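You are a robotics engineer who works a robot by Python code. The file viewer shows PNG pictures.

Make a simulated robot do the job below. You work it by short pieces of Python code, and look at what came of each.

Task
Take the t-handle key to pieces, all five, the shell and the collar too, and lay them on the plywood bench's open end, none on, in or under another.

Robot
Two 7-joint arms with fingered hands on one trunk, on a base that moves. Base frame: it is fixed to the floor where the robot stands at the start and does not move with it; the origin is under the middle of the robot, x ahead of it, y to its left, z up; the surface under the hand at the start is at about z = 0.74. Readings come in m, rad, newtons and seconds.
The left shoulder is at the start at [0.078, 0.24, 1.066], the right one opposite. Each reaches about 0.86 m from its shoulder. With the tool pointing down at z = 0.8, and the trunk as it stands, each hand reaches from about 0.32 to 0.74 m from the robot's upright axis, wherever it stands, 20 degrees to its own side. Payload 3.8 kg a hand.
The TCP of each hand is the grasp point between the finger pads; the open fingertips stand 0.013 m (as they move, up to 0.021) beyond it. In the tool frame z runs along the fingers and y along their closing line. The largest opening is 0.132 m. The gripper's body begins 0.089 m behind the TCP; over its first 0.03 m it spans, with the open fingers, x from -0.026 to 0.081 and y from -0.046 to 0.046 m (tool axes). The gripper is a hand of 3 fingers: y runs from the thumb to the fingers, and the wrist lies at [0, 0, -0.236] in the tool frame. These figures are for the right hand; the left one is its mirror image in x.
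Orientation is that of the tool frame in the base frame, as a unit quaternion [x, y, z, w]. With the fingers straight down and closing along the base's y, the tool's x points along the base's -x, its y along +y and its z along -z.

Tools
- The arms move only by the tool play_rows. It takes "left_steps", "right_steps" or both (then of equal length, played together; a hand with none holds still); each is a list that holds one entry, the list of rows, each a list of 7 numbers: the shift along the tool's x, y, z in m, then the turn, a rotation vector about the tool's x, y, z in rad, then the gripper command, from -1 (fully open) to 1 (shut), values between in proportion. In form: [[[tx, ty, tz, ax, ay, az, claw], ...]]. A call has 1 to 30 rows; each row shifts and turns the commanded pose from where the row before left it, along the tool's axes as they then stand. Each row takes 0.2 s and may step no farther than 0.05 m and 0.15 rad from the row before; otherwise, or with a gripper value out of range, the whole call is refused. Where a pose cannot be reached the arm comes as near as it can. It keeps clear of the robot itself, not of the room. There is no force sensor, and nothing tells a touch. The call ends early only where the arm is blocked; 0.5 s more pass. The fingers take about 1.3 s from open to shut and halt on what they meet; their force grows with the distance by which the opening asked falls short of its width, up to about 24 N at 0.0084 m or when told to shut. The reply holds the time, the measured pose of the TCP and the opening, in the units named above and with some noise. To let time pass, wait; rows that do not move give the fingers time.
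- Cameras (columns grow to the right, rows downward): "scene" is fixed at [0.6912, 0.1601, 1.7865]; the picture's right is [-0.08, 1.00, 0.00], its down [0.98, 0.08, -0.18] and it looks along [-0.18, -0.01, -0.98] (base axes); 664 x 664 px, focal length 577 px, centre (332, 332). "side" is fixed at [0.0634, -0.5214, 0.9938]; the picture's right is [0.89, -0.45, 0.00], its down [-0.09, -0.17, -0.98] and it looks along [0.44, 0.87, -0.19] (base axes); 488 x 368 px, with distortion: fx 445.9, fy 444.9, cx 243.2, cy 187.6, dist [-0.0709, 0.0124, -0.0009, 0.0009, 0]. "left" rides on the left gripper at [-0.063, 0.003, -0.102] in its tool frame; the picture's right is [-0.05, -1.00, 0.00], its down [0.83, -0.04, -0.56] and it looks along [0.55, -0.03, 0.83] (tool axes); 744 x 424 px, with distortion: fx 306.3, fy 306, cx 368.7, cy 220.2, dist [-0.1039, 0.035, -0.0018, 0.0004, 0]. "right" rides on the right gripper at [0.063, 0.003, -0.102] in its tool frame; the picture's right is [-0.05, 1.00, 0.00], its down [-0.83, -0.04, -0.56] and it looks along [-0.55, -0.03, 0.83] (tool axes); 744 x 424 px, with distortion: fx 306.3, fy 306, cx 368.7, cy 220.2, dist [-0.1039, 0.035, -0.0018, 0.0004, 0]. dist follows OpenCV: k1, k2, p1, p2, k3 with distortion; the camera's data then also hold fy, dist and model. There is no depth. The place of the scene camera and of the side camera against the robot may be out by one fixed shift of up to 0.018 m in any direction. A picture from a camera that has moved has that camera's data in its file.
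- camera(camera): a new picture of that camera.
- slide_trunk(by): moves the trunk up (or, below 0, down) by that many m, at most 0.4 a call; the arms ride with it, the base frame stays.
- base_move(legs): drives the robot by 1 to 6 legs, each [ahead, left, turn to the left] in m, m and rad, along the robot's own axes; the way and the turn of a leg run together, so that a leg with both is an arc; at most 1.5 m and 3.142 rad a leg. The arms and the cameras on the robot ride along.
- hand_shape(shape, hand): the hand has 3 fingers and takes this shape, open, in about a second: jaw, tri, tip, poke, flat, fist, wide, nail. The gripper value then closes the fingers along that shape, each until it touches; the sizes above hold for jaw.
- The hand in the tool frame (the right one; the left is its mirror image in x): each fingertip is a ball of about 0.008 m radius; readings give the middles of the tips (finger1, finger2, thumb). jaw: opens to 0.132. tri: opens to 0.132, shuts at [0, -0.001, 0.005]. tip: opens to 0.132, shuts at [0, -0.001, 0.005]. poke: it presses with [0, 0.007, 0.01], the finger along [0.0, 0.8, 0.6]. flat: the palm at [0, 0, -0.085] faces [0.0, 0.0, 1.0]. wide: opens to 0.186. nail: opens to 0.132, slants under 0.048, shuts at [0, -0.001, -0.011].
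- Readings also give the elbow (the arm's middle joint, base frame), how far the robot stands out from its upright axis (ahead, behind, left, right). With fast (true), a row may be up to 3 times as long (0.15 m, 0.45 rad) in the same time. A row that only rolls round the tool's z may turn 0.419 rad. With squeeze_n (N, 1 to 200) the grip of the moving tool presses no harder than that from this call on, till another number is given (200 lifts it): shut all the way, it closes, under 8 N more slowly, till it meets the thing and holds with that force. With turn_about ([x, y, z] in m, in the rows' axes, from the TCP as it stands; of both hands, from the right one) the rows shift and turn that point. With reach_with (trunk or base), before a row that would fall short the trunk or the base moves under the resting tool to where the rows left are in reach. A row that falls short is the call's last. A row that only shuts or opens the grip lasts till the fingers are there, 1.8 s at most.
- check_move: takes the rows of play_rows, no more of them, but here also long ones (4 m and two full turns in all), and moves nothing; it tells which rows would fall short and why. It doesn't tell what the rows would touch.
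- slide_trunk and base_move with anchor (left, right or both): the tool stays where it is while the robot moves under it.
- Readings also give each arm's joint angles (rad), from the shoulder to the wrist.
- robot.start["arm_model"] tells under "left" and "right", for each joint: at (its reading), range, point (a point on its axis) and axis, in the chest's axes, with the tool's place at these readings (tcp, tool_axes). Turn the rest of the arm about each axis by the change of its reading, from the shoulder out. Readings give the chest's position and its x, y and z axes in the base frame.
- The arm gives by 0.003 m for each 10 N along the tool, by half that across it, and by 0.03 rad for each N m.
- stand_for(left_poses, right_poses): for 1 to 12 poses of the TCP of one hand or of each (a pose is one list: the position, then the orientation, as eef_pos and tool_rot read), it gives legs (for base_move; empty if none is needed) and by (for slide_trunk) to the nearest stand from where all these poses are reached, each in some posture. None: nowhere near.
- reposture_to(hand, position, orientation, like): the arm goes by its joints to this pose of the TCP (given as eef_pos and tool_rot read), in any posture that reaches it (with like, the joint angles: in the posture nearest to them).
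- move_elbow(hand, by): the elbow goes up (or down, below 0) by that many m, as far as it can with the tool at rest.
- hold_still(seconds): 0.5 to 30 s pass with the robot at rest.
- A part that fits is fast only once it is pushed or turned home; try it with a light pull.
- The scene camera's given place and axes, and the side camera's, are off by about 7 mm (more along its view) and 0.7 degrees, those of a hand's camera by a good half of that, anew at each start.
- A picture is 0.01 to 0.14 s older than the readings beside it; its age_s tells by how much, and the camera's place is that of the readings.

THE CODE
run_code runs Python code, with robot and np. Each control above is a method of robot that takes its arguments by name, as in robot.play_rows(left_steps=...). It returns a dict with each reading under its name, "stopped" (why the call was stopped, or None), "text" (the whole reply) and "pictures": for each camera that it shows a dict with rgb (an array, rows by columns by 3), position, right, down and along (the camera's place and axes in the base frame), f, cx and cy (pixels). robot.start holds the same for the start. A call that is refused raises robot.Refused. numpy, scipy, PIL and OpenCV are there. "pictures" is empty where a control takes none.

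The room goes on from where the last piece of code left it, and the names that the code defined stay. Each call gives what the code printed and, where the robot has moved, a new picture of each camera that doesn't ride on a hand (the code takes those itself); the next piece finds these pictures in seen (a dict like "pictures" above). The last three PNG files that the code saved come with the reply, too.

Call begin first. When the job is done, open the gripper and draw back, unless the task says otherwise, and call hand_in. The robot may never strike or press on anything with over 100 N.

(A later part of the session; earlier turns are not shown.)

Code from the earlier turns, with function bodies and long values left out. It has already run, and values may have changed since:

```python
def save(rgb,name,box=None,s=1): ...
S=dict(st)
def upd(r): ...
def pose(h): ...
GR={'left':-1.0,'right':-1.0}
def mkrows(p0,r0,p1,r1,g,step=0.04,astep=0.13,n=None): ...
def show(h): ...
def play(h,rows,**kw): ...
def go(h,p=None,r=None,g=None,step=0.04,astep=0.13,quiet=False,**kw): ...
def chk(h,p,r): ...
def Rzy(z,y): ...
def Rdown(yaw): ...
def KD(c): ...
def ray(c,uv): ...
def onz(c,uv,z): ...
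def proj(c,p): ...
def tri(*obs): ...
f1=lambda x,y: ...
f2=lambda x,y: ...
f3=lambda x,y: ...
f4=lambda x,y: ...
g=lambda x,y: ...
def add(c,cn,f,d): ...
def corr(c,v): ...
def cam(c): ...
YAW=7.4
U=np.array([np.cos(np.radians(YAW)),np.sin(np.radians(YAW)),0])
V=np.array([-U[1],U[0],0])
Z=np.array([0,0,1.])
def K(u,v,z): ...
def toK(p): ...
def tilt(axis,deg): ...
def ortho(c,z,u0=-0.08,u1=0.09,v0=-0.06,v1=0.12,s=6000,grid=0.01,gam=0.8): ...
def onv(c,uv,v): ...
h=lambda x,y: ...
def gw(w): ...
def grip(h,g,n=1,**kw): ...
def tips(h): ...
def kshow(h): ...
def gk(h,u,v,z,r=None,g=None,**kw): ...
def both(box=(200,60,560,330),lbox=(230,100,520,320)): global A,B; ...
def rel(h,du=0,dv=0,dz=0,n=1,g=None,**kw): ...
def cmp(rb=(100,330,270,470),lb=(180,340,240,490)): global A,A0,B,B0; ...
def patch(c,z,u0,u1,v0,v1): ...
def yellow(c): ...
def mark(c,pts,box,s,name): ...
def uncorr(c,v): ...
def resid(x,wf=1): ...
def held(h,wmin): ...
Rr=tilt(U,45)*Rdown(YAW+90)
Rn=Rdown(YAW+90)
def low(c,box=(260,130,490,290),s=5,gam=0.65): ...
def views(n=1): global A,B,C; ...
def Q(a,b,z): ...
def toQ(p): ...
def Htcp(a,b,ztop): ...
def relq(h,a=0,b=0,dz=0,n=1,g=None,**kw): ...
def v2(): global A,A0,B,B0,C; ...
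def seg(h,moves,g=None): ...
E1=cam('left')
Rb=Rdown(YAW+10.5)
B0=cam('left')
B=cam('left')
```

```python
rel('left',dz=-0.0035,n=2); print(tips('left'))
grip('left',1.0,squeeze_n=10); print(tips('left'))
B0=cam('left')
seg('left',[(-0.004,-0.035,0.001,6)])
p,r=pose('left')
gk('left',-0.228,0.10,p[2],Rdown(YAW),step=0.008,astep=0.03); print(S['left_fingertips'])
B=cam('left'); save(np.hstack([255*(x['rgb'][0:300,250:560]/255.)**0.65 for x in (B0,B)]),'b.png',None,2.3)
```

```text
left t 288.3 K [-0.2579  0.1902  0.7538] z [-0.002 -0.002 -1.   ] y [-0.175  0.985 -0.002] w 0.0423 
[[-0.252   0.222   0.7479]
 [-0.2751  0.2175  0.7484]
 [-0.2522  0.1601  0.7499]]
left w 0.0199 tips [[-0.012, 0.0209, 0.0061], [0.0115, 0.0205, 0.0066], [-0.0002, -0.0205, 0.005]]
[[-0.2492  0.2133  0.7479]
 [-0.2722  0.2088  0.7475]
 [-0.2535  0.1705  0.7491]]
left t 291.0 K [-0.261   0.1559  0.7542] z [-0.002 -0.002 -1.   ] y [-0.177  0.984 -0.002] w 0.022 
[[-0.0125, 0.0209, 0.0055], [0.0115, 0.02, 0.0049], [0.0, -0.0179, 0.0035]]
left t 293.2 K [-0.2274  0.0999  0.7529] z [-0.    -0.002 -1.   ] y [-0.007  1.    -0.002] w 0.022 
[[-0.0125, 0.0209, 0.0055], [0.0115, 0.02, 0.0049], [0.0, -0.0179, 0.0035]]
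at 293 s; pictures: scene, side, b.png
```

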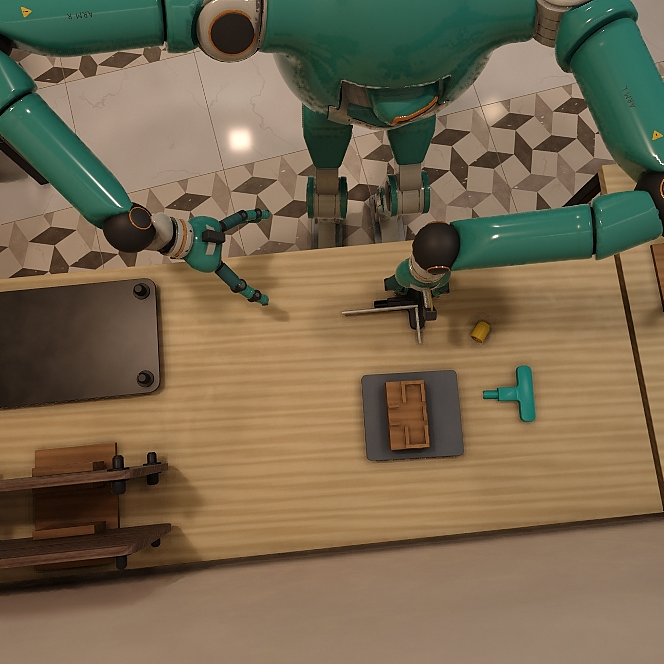

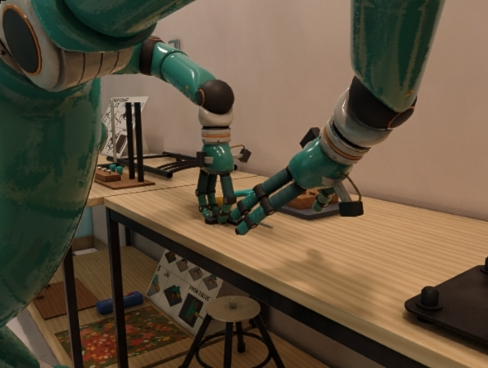

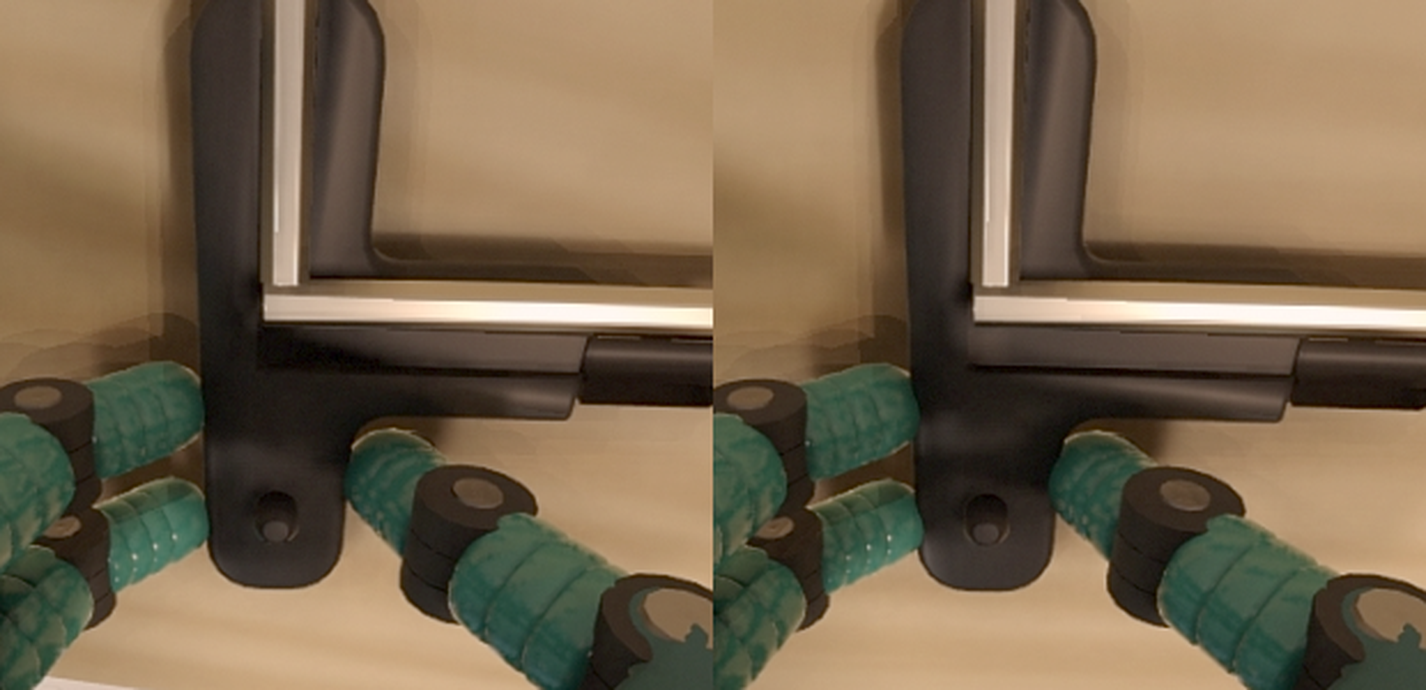

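```python
upd(robot.hold_still(seconds=0.5))
kshow('left');kshow('right')
c=cam('left');save(c['rgb'],'l.png',None,2)
c2=cam('right');save(c2['rgb'],'r.png',None,2)
```

```text
left t 293.7 K [-0.2274  0.1     0.753 ] z [-0.    -0.002 -1.   ] y [-0.007  1.    -0.002] w 0.022 
right t 293.7 K [-0.2796 -0.1707  0.8238] z [-0.006  0.71  -0.704] y [-1.    -0.009 -0.001] w 0.131
at 294 s; pictures: scene, side, l.png, r.png
```

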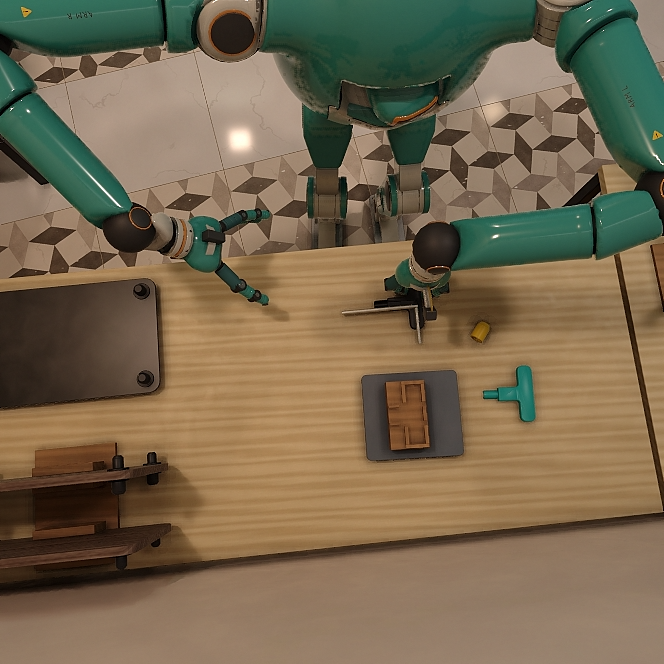

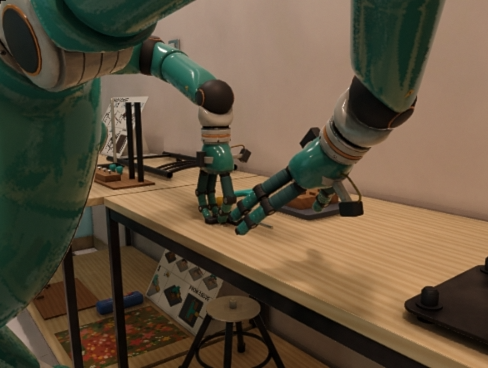

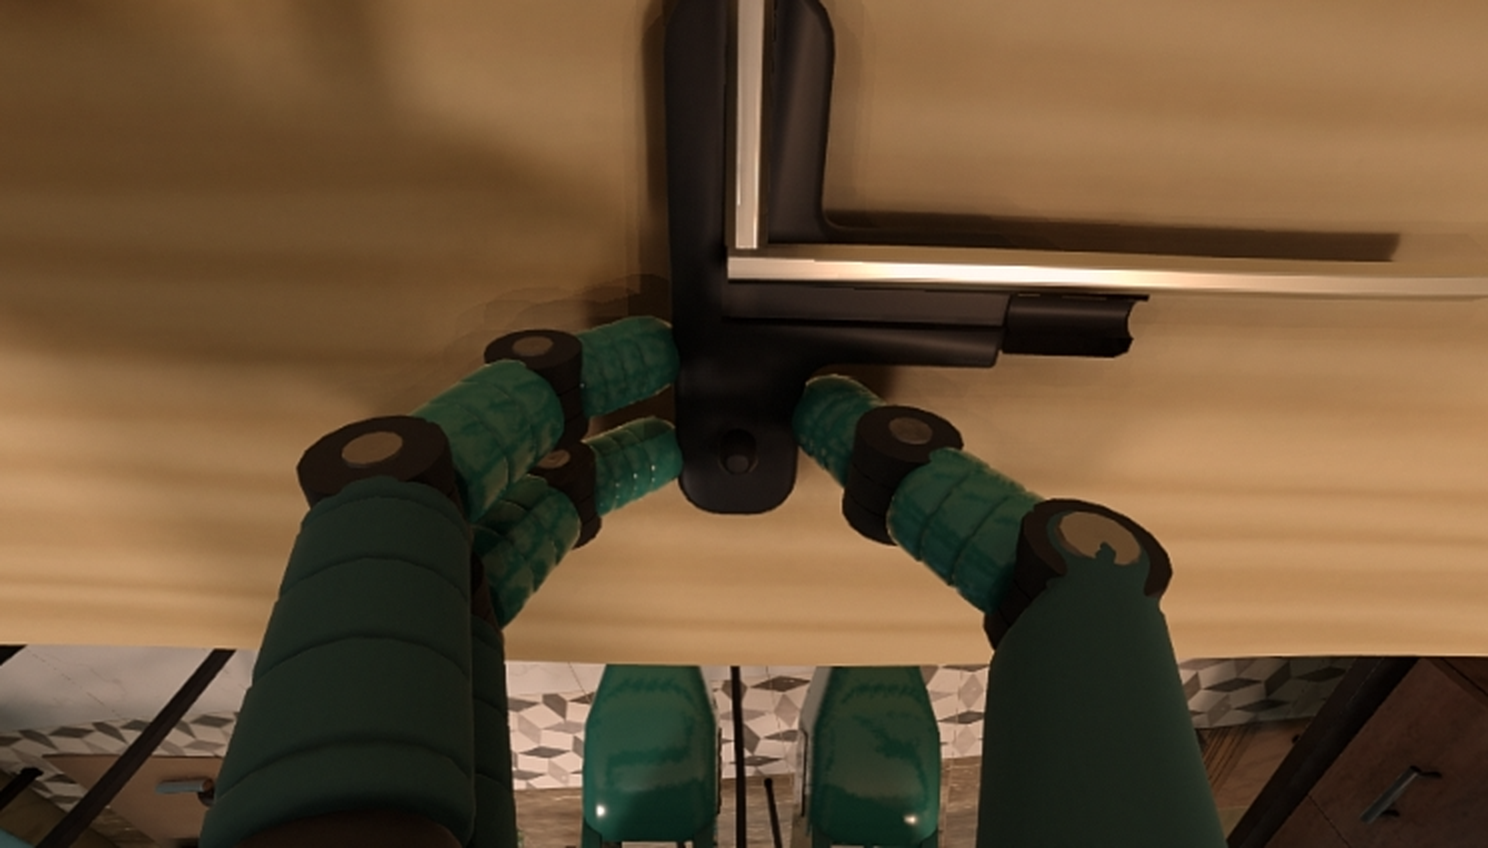

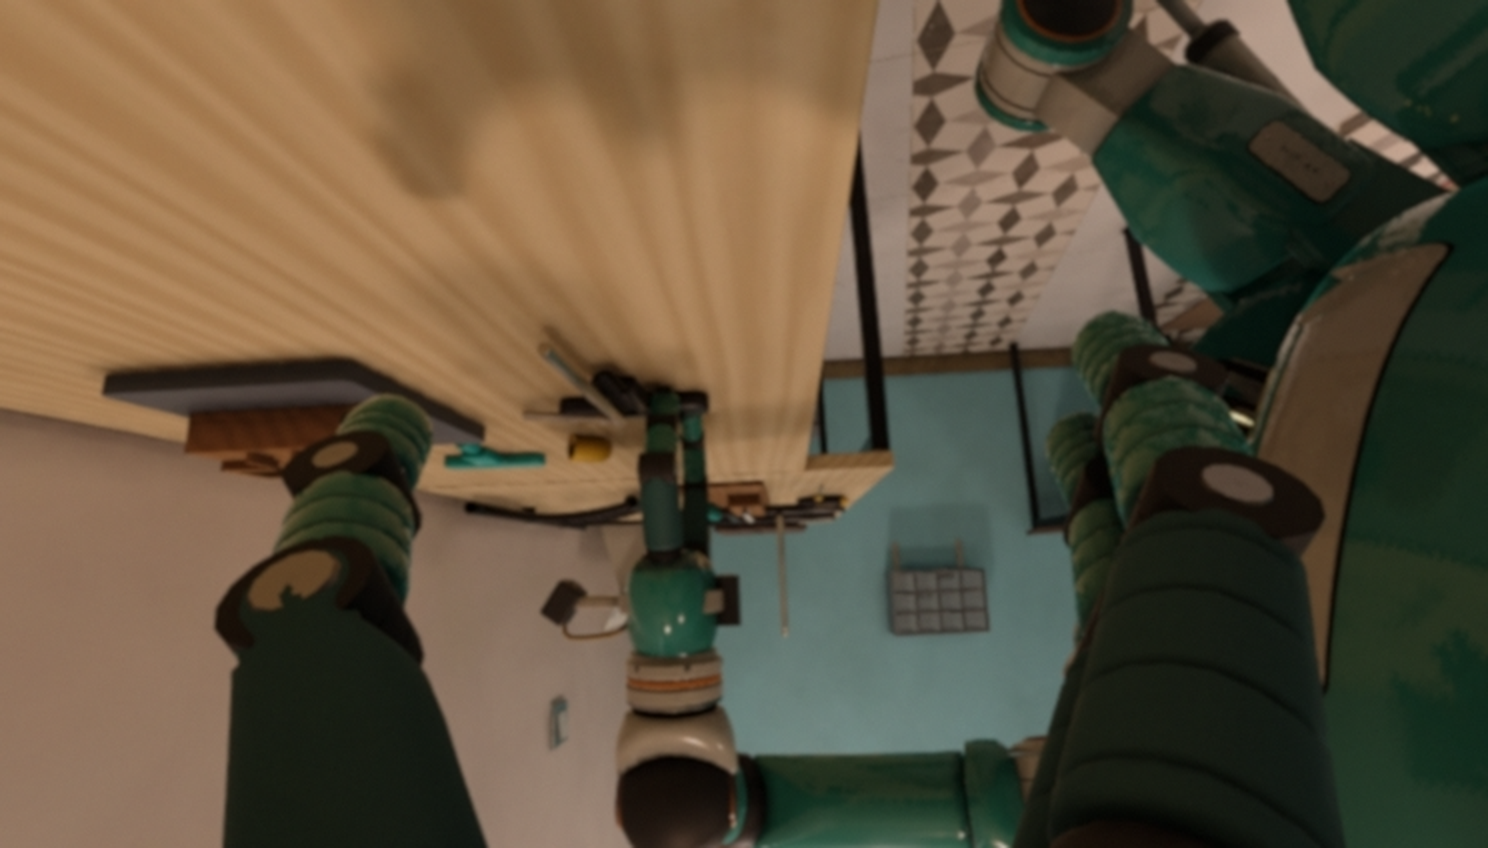

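```python
c=cam('left');save(ortho(c,0.755,-0.27,-0.14,-0.05,0.15,s=6000,gam=0.6),'o.png')
sc=cam('scene');save(ortho(sc,0.755,-0.30,-0.05,-0.08,0.26,s=3000,gam=0.7),'s.png')
pL0,rL0=pose('left')
piv=K(-0.157,0.10,0.741)
def ramp(deg,du=0,dz=0):
    T=tilt(V,deg)
    return piv+T.apply(pL0-piv)+du*U+dz*Z, T*rL0
for d in (20,35,45):
    p,r=ramp(d); print(d,toK(p),(np.array([U,V,Z])@r.as_matrix())[:,2]); print(chk('left',p,r))
p,r=ramp(35,-0.05); print(chk('left',p,r))
```

```text
20 [-0.2191  0.1     0.7764] [-0.3421 -0.002  -0.9396]
every row is in reach
left fingertips at the last pose, as now bent (base frame): [[0.435, 0.313, 0.77], [0.413, 0.309, 0.778], [0.43, 0.272, 0.775]]
None
35 [-0.2078  0.1     0.7912] [-0.5737 -0.002  -0.8191]
every row is in reach
left fingertips at the last pose, as now bent (base frame): [[0.444, 0.314, 0.782], [0.425, 0.31, 0.796], [0.44, 0.274, 0.79]]
None
45 [-0.1983  0.1     0.7993] [-0.7072 -0.002  -0.707 ]
every row is in reach
left fingertips at the last pose, as now bent (base frame): [[0.451, 0.315, 0.79], [0.435, 0.311, 0.807], [0.449, 0.275, 0.799]]
None
every row is in reach
left fingertips at the last pose, as now bent (base frame): [[0.394, 0.307, 0.782], [0.375, 0.304, 0.796], [0.39, 0.267, 0.79]]
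None
at 294 s; pictures: scene, side, o.png, s.png
```

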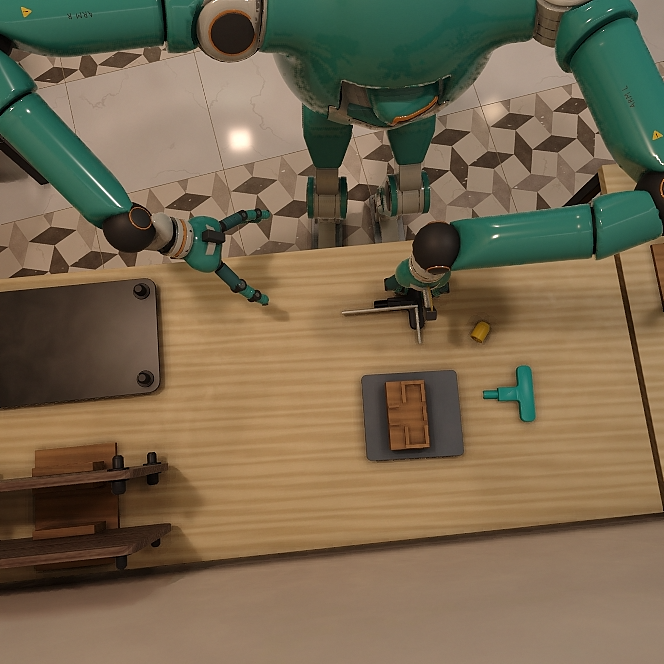

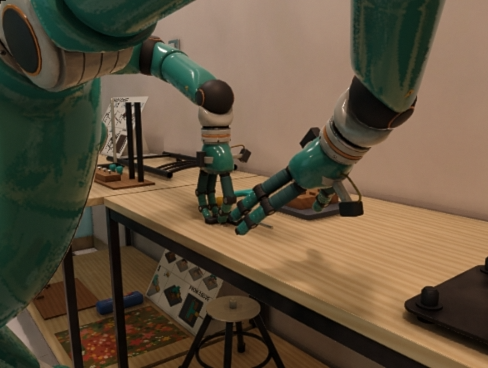

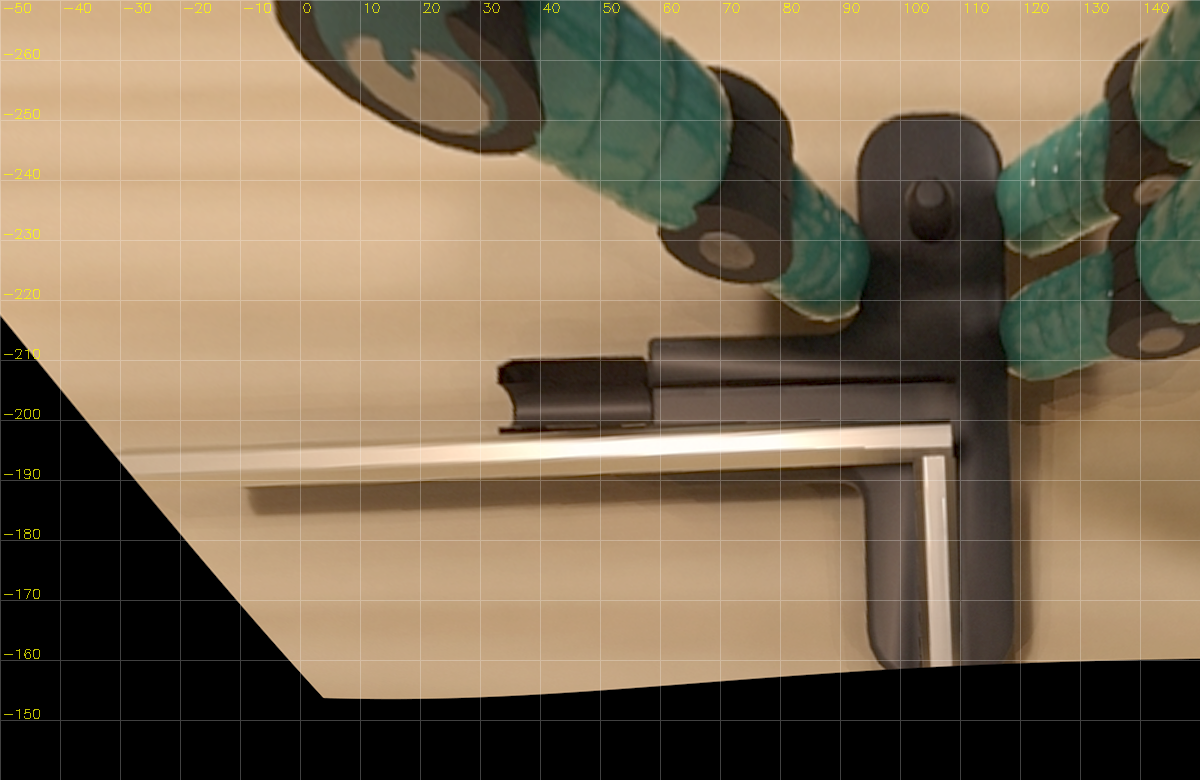

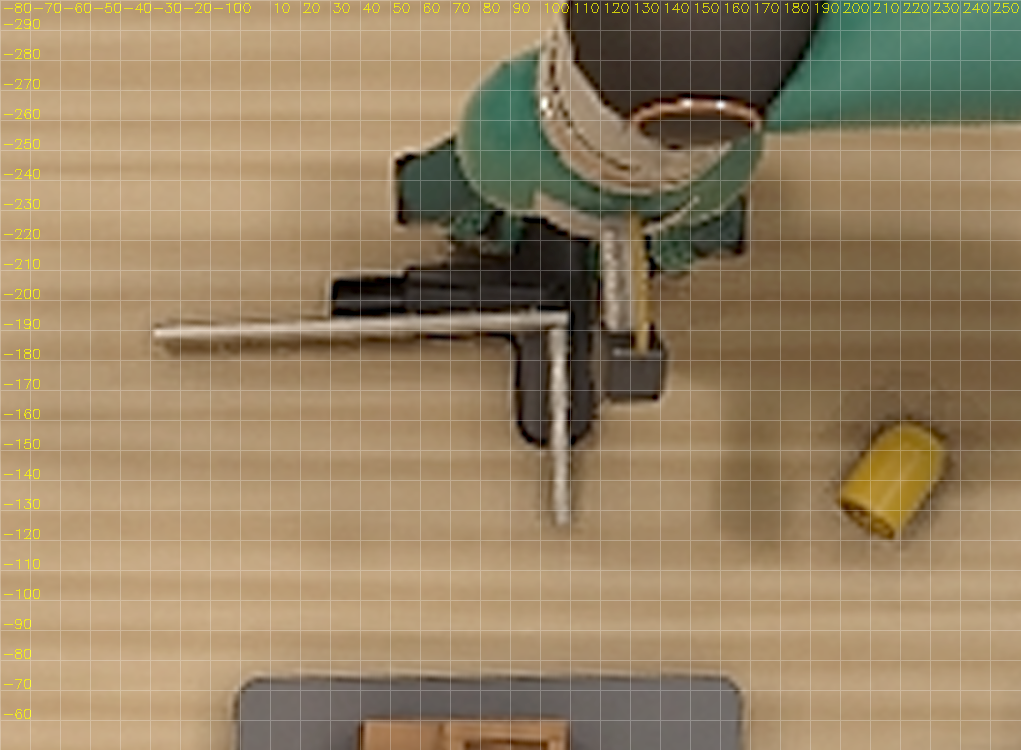

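```python
piv=K(-0.156,0.10,0.741)
def goramp(a,b,n,du0=0,du1=0,dz=0.0015):
    p0,r0=pose('left'); rows=[]
    for i in range(1,n+1):
        p,r=ramp(a+(b-a)*i/n,du0+(du1-du0)*i/n,dz)
        rows.append([*map(float,r0.inv().apply(p-p0)),*map(float,(r0.inv()*r).as_rotvec()),float(GR['left'])]); p0,r0=p,r
    play('left',rows); kshow('left')
goramp(0,22,11)
c=cam('left');save(c['rgb'],'l.png',None,1.6)
c2=cam('right');save(low(c2,(330,170,520,280),7),'r.png')
```

```text
left t 296.4 K [-0.2179  0.0996  0.7828] z [-0.378  0.003 -0.926] y [-0.001  1.     0.003] w 0.022
at 296 s; pictures: scene, side, l.png, r.png
```

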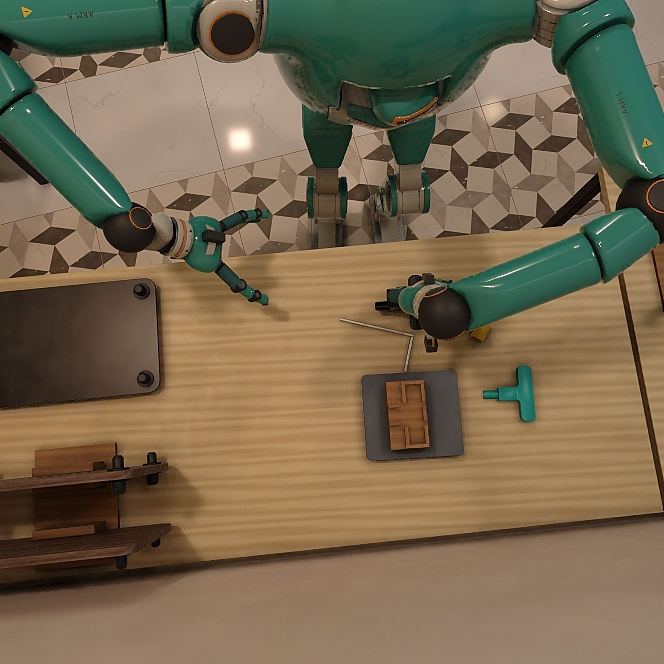

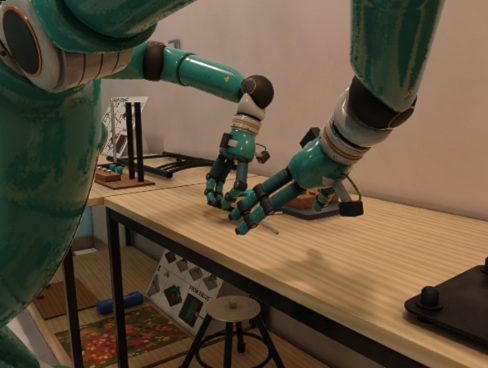

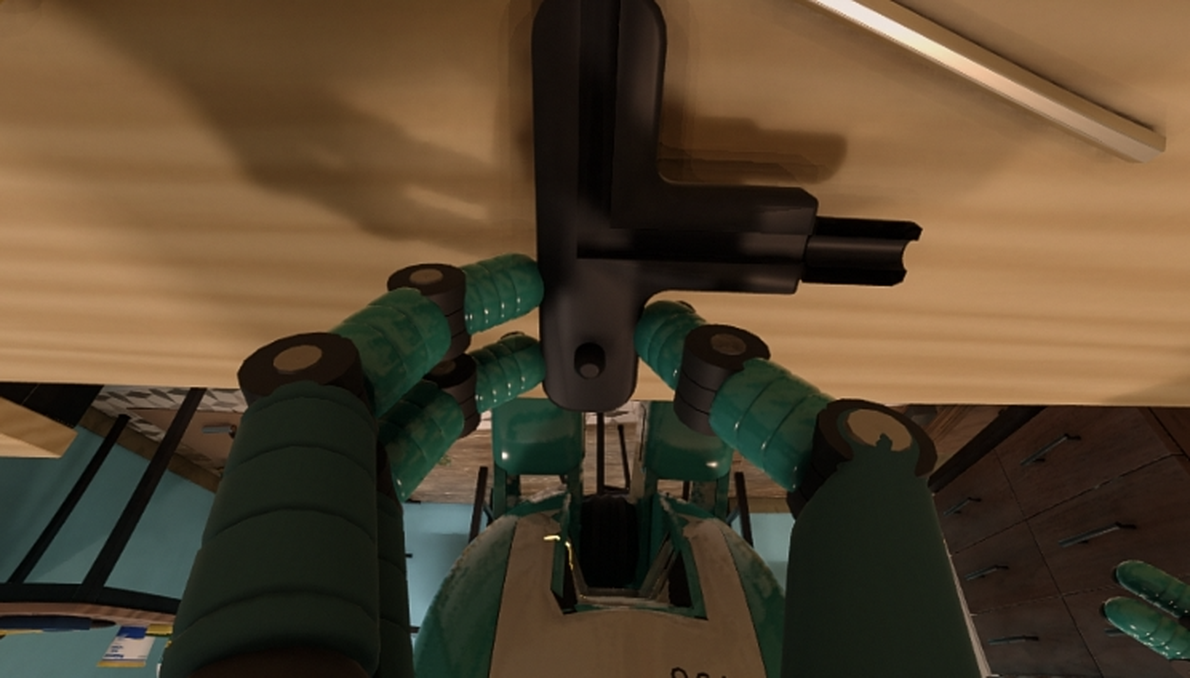

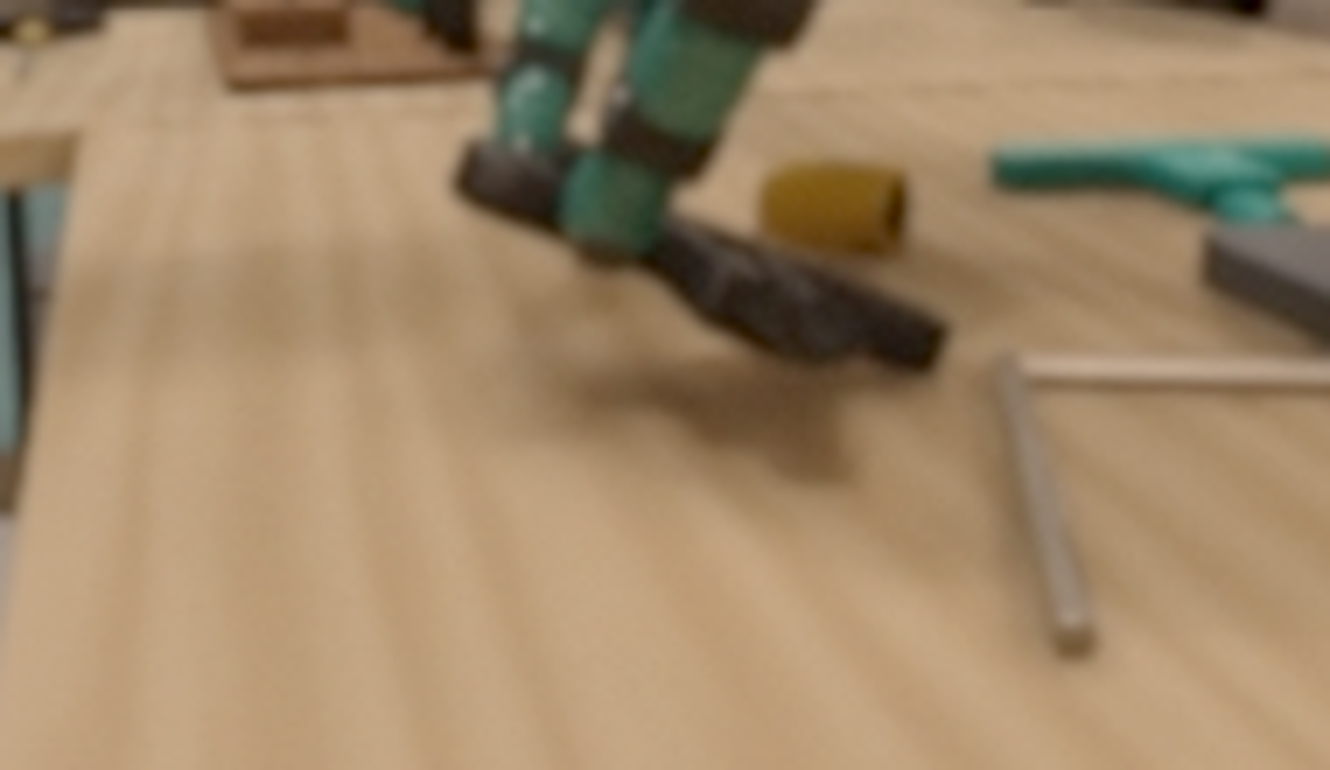

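```python
c=cam('left');save((255*(c['rgb']/255.)**0.5),'l0.png',(320,180,420,270),9)
gk('left',-0.232,0.10,0.775,rL0,step=0.008,astep=0.06)
held('left',0.015)
c=cam('left');save((255*(c['rgb']/255.)**0.5),'l1.png',(320,180,420,270),9)
c2=cam('right');save(low(c2,(330,170,520,280),7),'r.png')
```

```text
left t 298.2 K [-0.2331  0.1008  0.7753] z [ 0.008 -0.002 -1.   ] y [-0.009  1.    -0.003] w 0.022
at 298 s; pictures: scene, side, l0.png, l1.png, r.png
```

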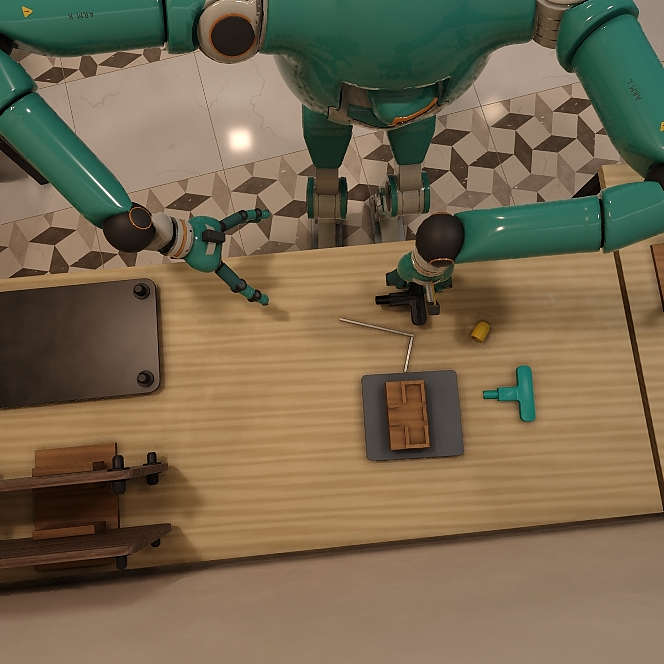

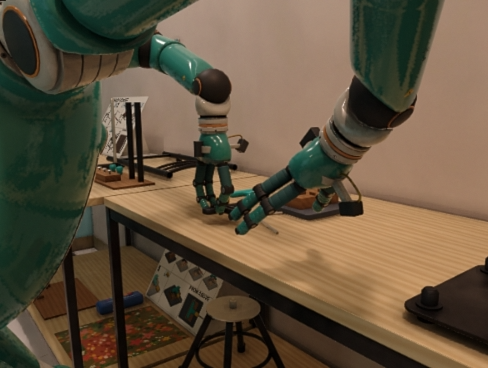

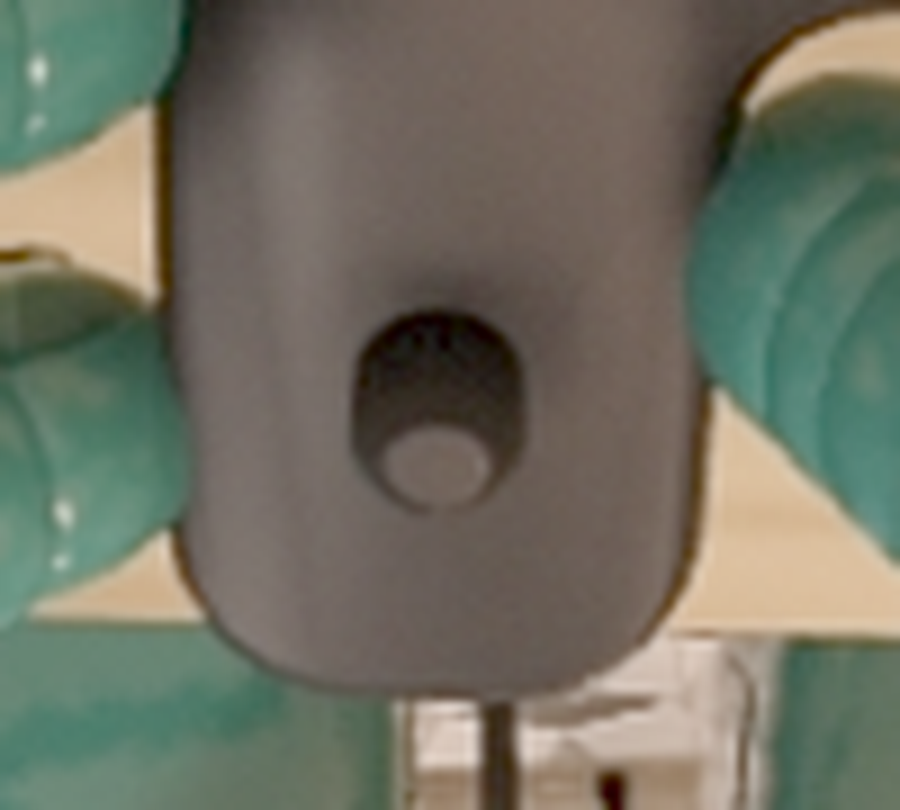

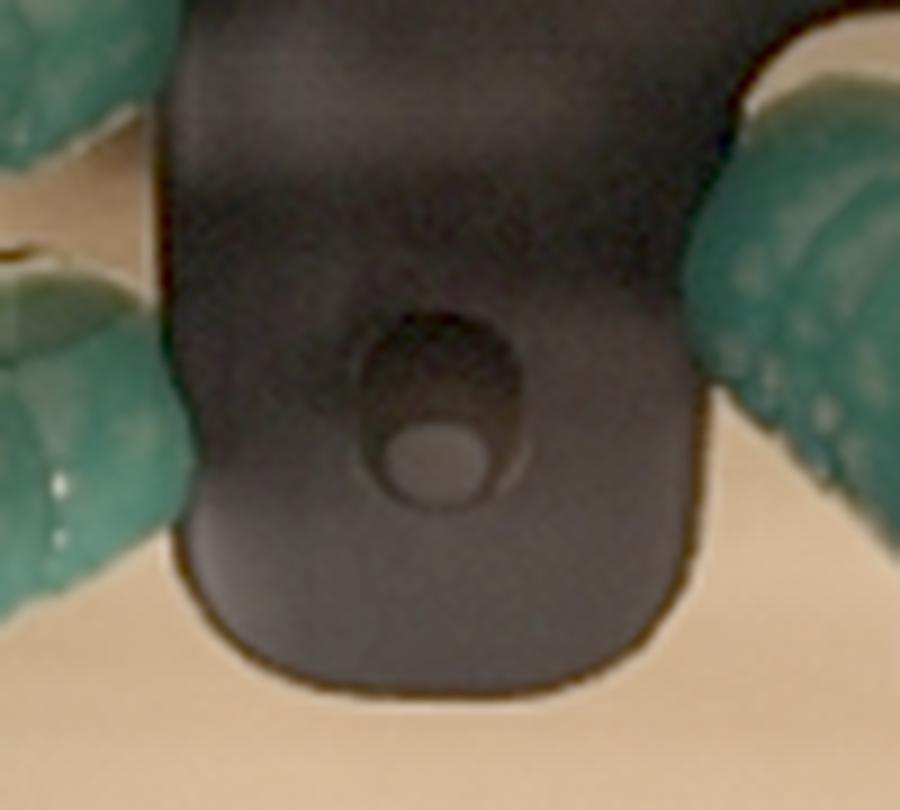

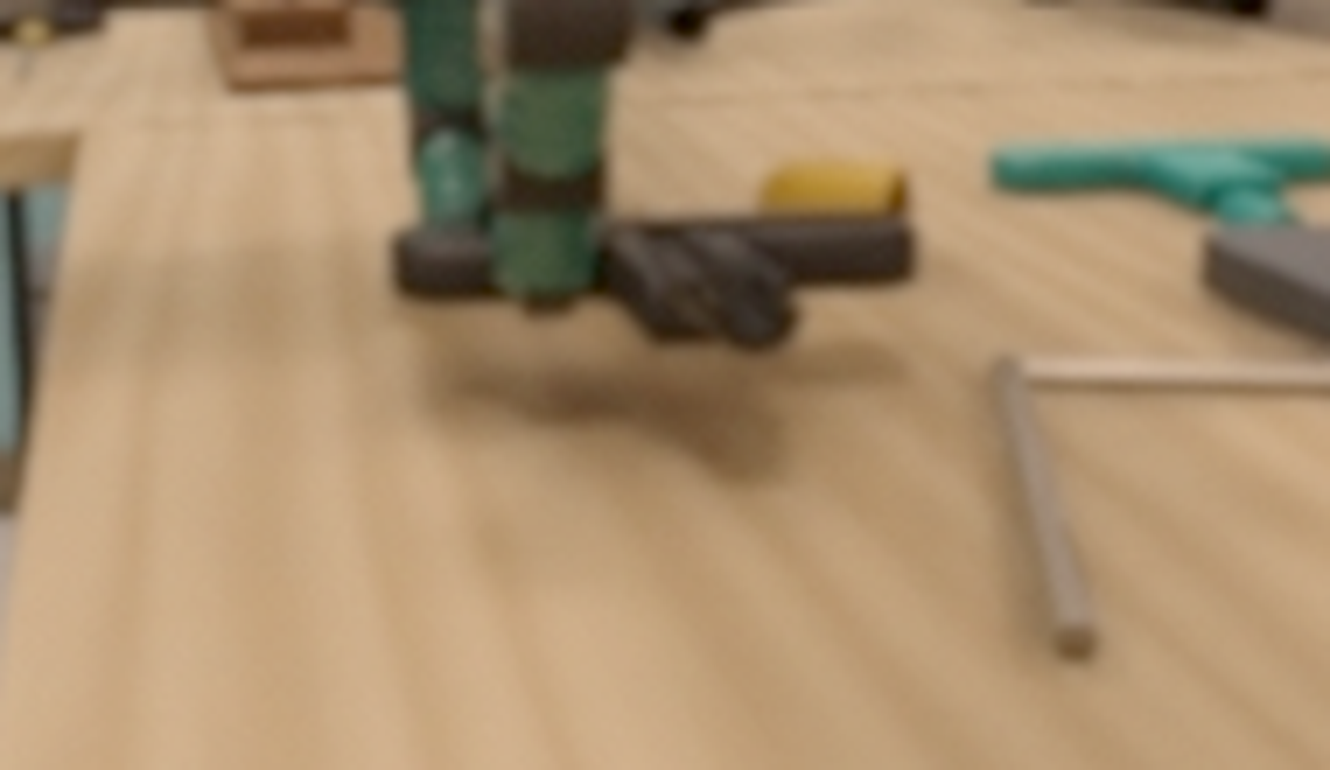

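```python
rT=tilt(U,-60)*rL0
print((np.array([U,V,Z])@rT.as_matrix())[:,2])
chk('left',K(-0.232,0.10,0.87),rT)
chk('right',K(-0.212,0.03,0.835),Rr)
c=robot.start['pictures'] if 'pictures' in robot.start else None
print(robot.start.keys())
for k,v in robot.start['pictures'].items(): print(k,v['rgb'].shape)
save(robot.start['pictures']['scene']['rgb'],'s0.png',(350,350,480,480),8)
```

```text
[-0.0001 -0.867  -0.4983]
every row is in reach
left fingertips at the last pose, as now bent (base frame): [[0.429, 0.297, 0.849], [0.405, 0.293, 0.85], [0.42, 0.277, 0.883]]
every row is in reach
right fingertips at the last pose, as now bent (base frame): [[0.373, 0.208, 0.823], [0.371, 0.225, 0.84], [0.52, 0.235, 0.832]]
dict_keys(['stopped', 'text', 'time', 'left_eef_pos', 'left_tool_rot', 'left_gripper_width', 'left_shape', 'left_fingertips', 'left_joint angles', 'left_elbow', 'right_eef_pos', 'right_tool_rot', 'right_gripper_width', 'right_shape', 'right_fingertips', 'right_joint angles', 'right_elbow', 'trunk travel left (down, up)', 'robot x, y, heading', 'stands out', 'chest position', 'chest axes', 'pictures', 'arm_model'])
scene (664, 664, 3)
right (424, 744, 3)
left (424, 744, 3)
side (368, 488, 3)
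at 298 s; pictures: scene, side, s0.png
```

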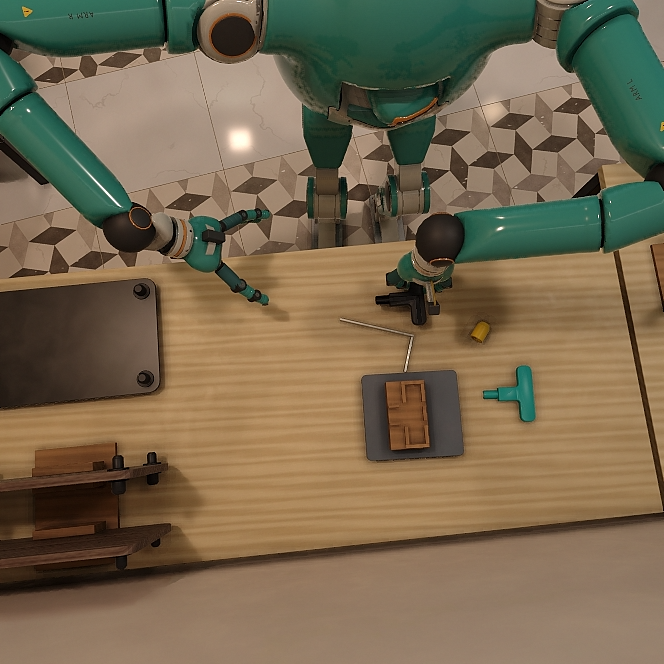

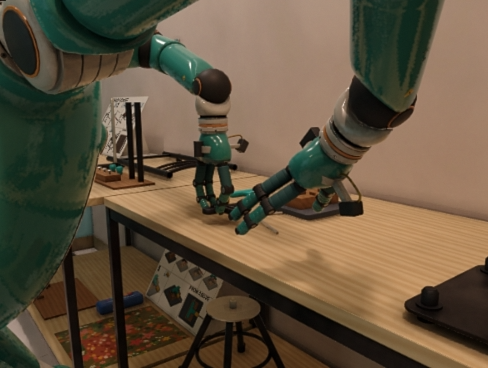

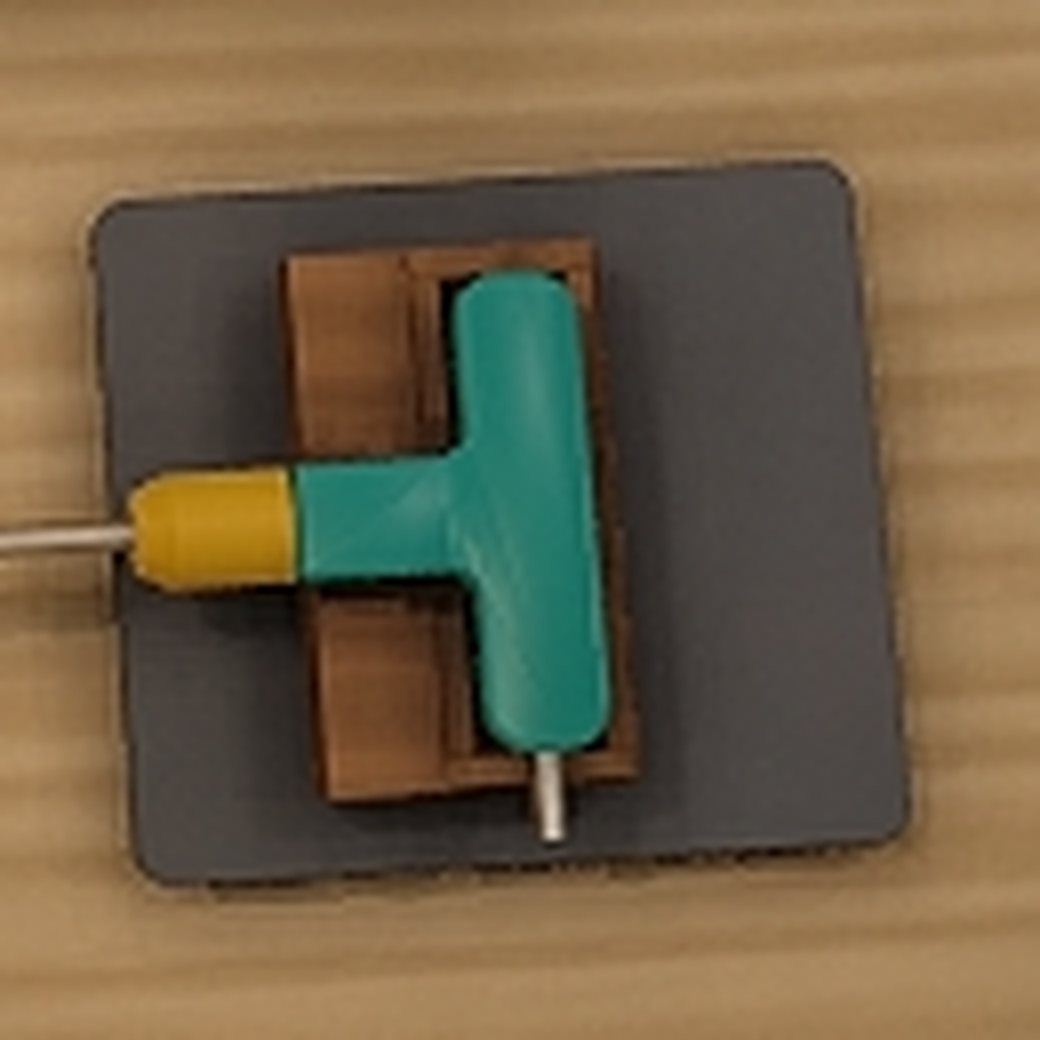

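```python
gk('left',-0.232,0.10,0.795,rL0,step=0.01)
gk('left',-0.232,0.10,0.812,rT,step=0.01,astep=0.09)
held('left',0.015)
gk('right',-0.212,0.0,0.785,Rr,step=0.03)
c2=cam('right');save(low(c2,(250,110,490,290),5,0.5),'r.png')
c=cam('left');save((255*(c['rgb']/255.)**0.5),'l1.png',(250,0,620,330),3)
```

```text
left t 298.9 K [-0.2303  0.1004  0.7943] z [-0.    -0.004 -1.   ] y [-0.009  1.    -0.004] w 0.0221 
left t 301.8 K [-0.2319  0.0988  0.8124] z [-0.002 -0.867 -0.499] y [-0.01   0.499 -0.867] w 0.0224 
right t 303.7 K [-0.2131  0.0005  0.7855] z [-0.003  0.708 -0.706] y [-1.    -0.002  0.002] w 0.131
at 304 s; pictures: scene, side, r.png, l1.png
```

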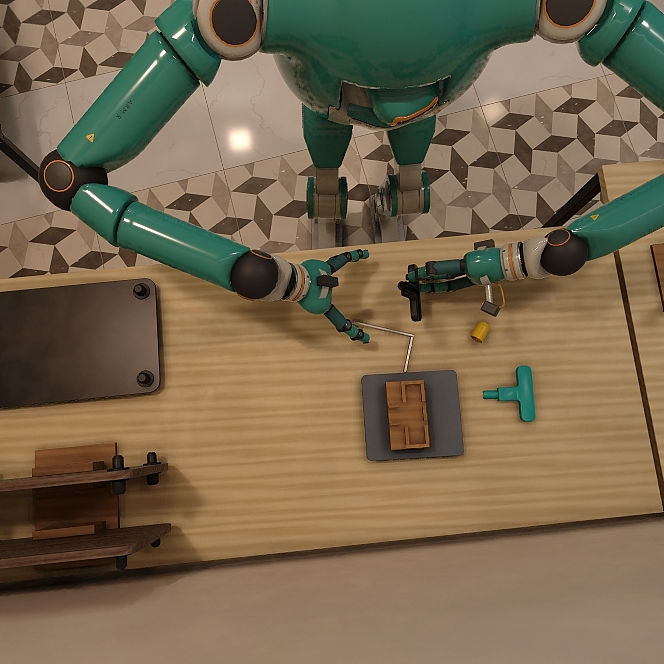

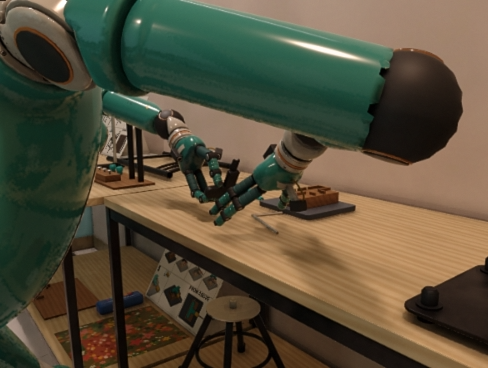

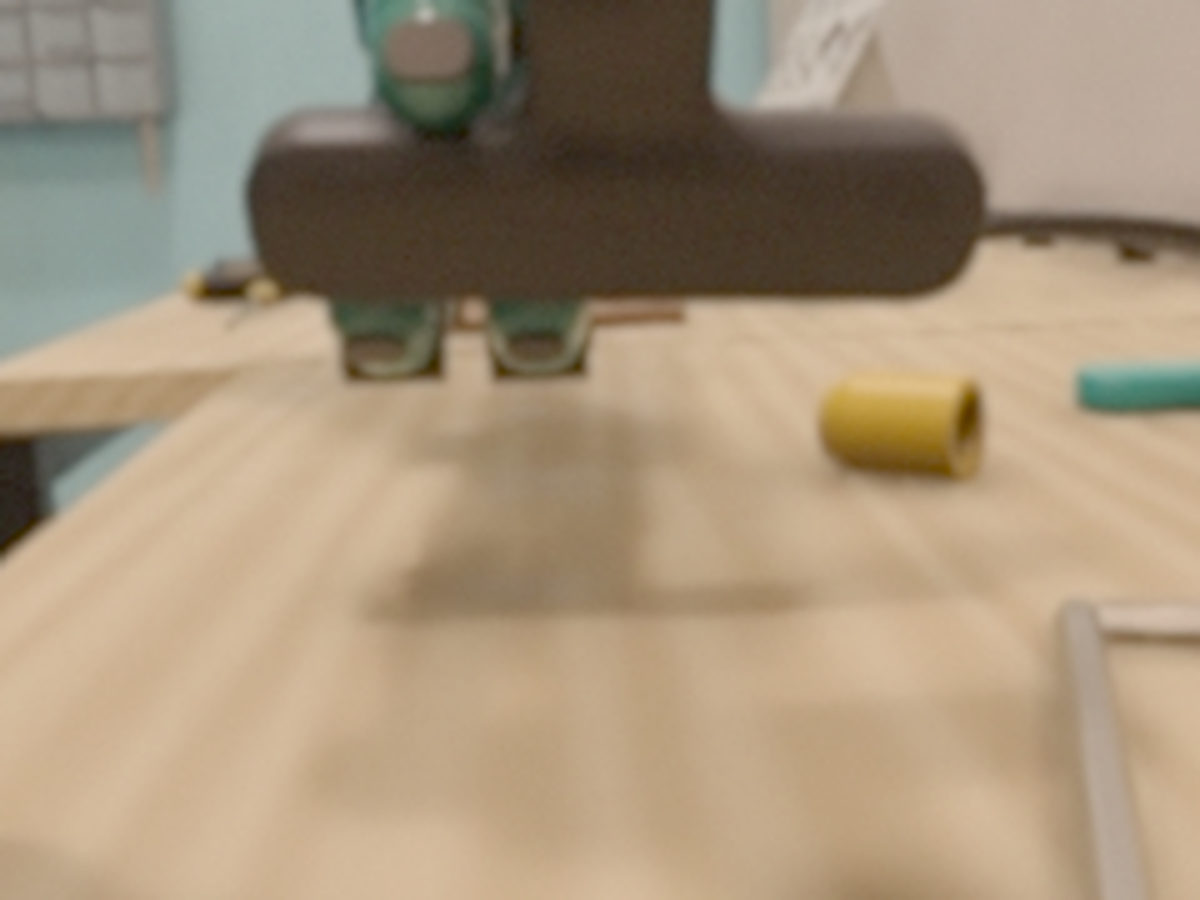

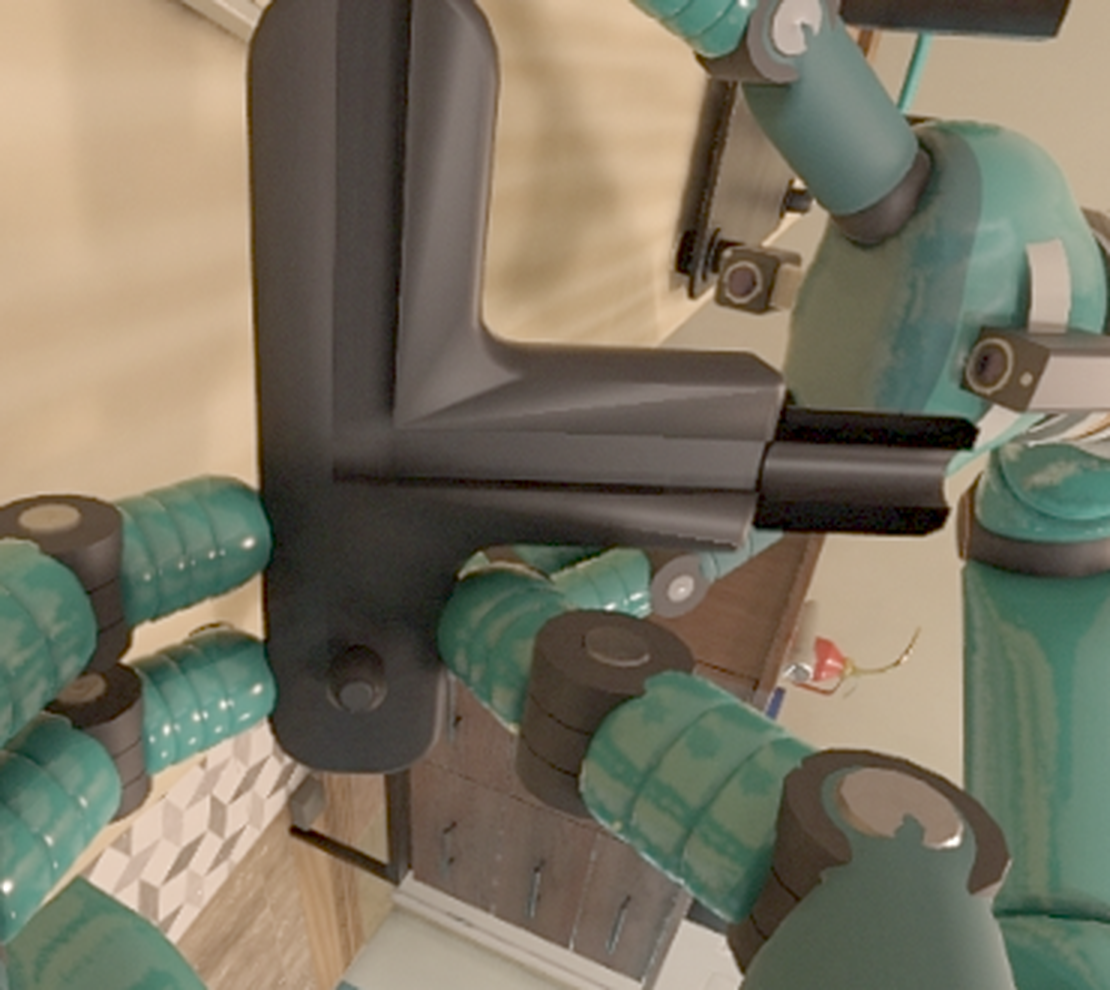

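```python
gk('right',-0.23,-0.16,0.83,Rr,step=0.04)
gk('left',-0.232,0.10,0.80,rL0,step=0.01,astep=0.09)
held('left',0.015)
rP=Rdown(YAW-90)
chk('left',K(-0.205,0.135,0.78),rP)
chk('left',K(-0.205,0.135,0.753),rP)
print(S['left_joint angles'])
```

```text
right t 305.3 K [-0.2288 -0.1589  0.8302] z [ 0.008  0.705 -0.709] y [-1.     0.006 -0.005] w 0.131 
left t 308.2 K [-0.2321  0.1002  0.8003] z [ 0.002 -0.006 -1.   ] y [-0.005  1.    -0.006] w 0.0213 
every row is in reach
left fingertips at the last pose, as now bent (base frame): [[0.46, 0.318, 0.776], [0.456, 0.341, 0.776], [0.42, 0.325, 0.776]]
every row is in reach
left fingertips at the last pose, as now bent (base frame): [[0.46, 0.318, 0.749], [0.456, 0.341, 0.749], [0.42, 0.325, 0.75]]
[2.168, 0.855, -1.67, 2.046, -1.499, 1.223, 0.052]
at 308 s; pictures: scene, side
```

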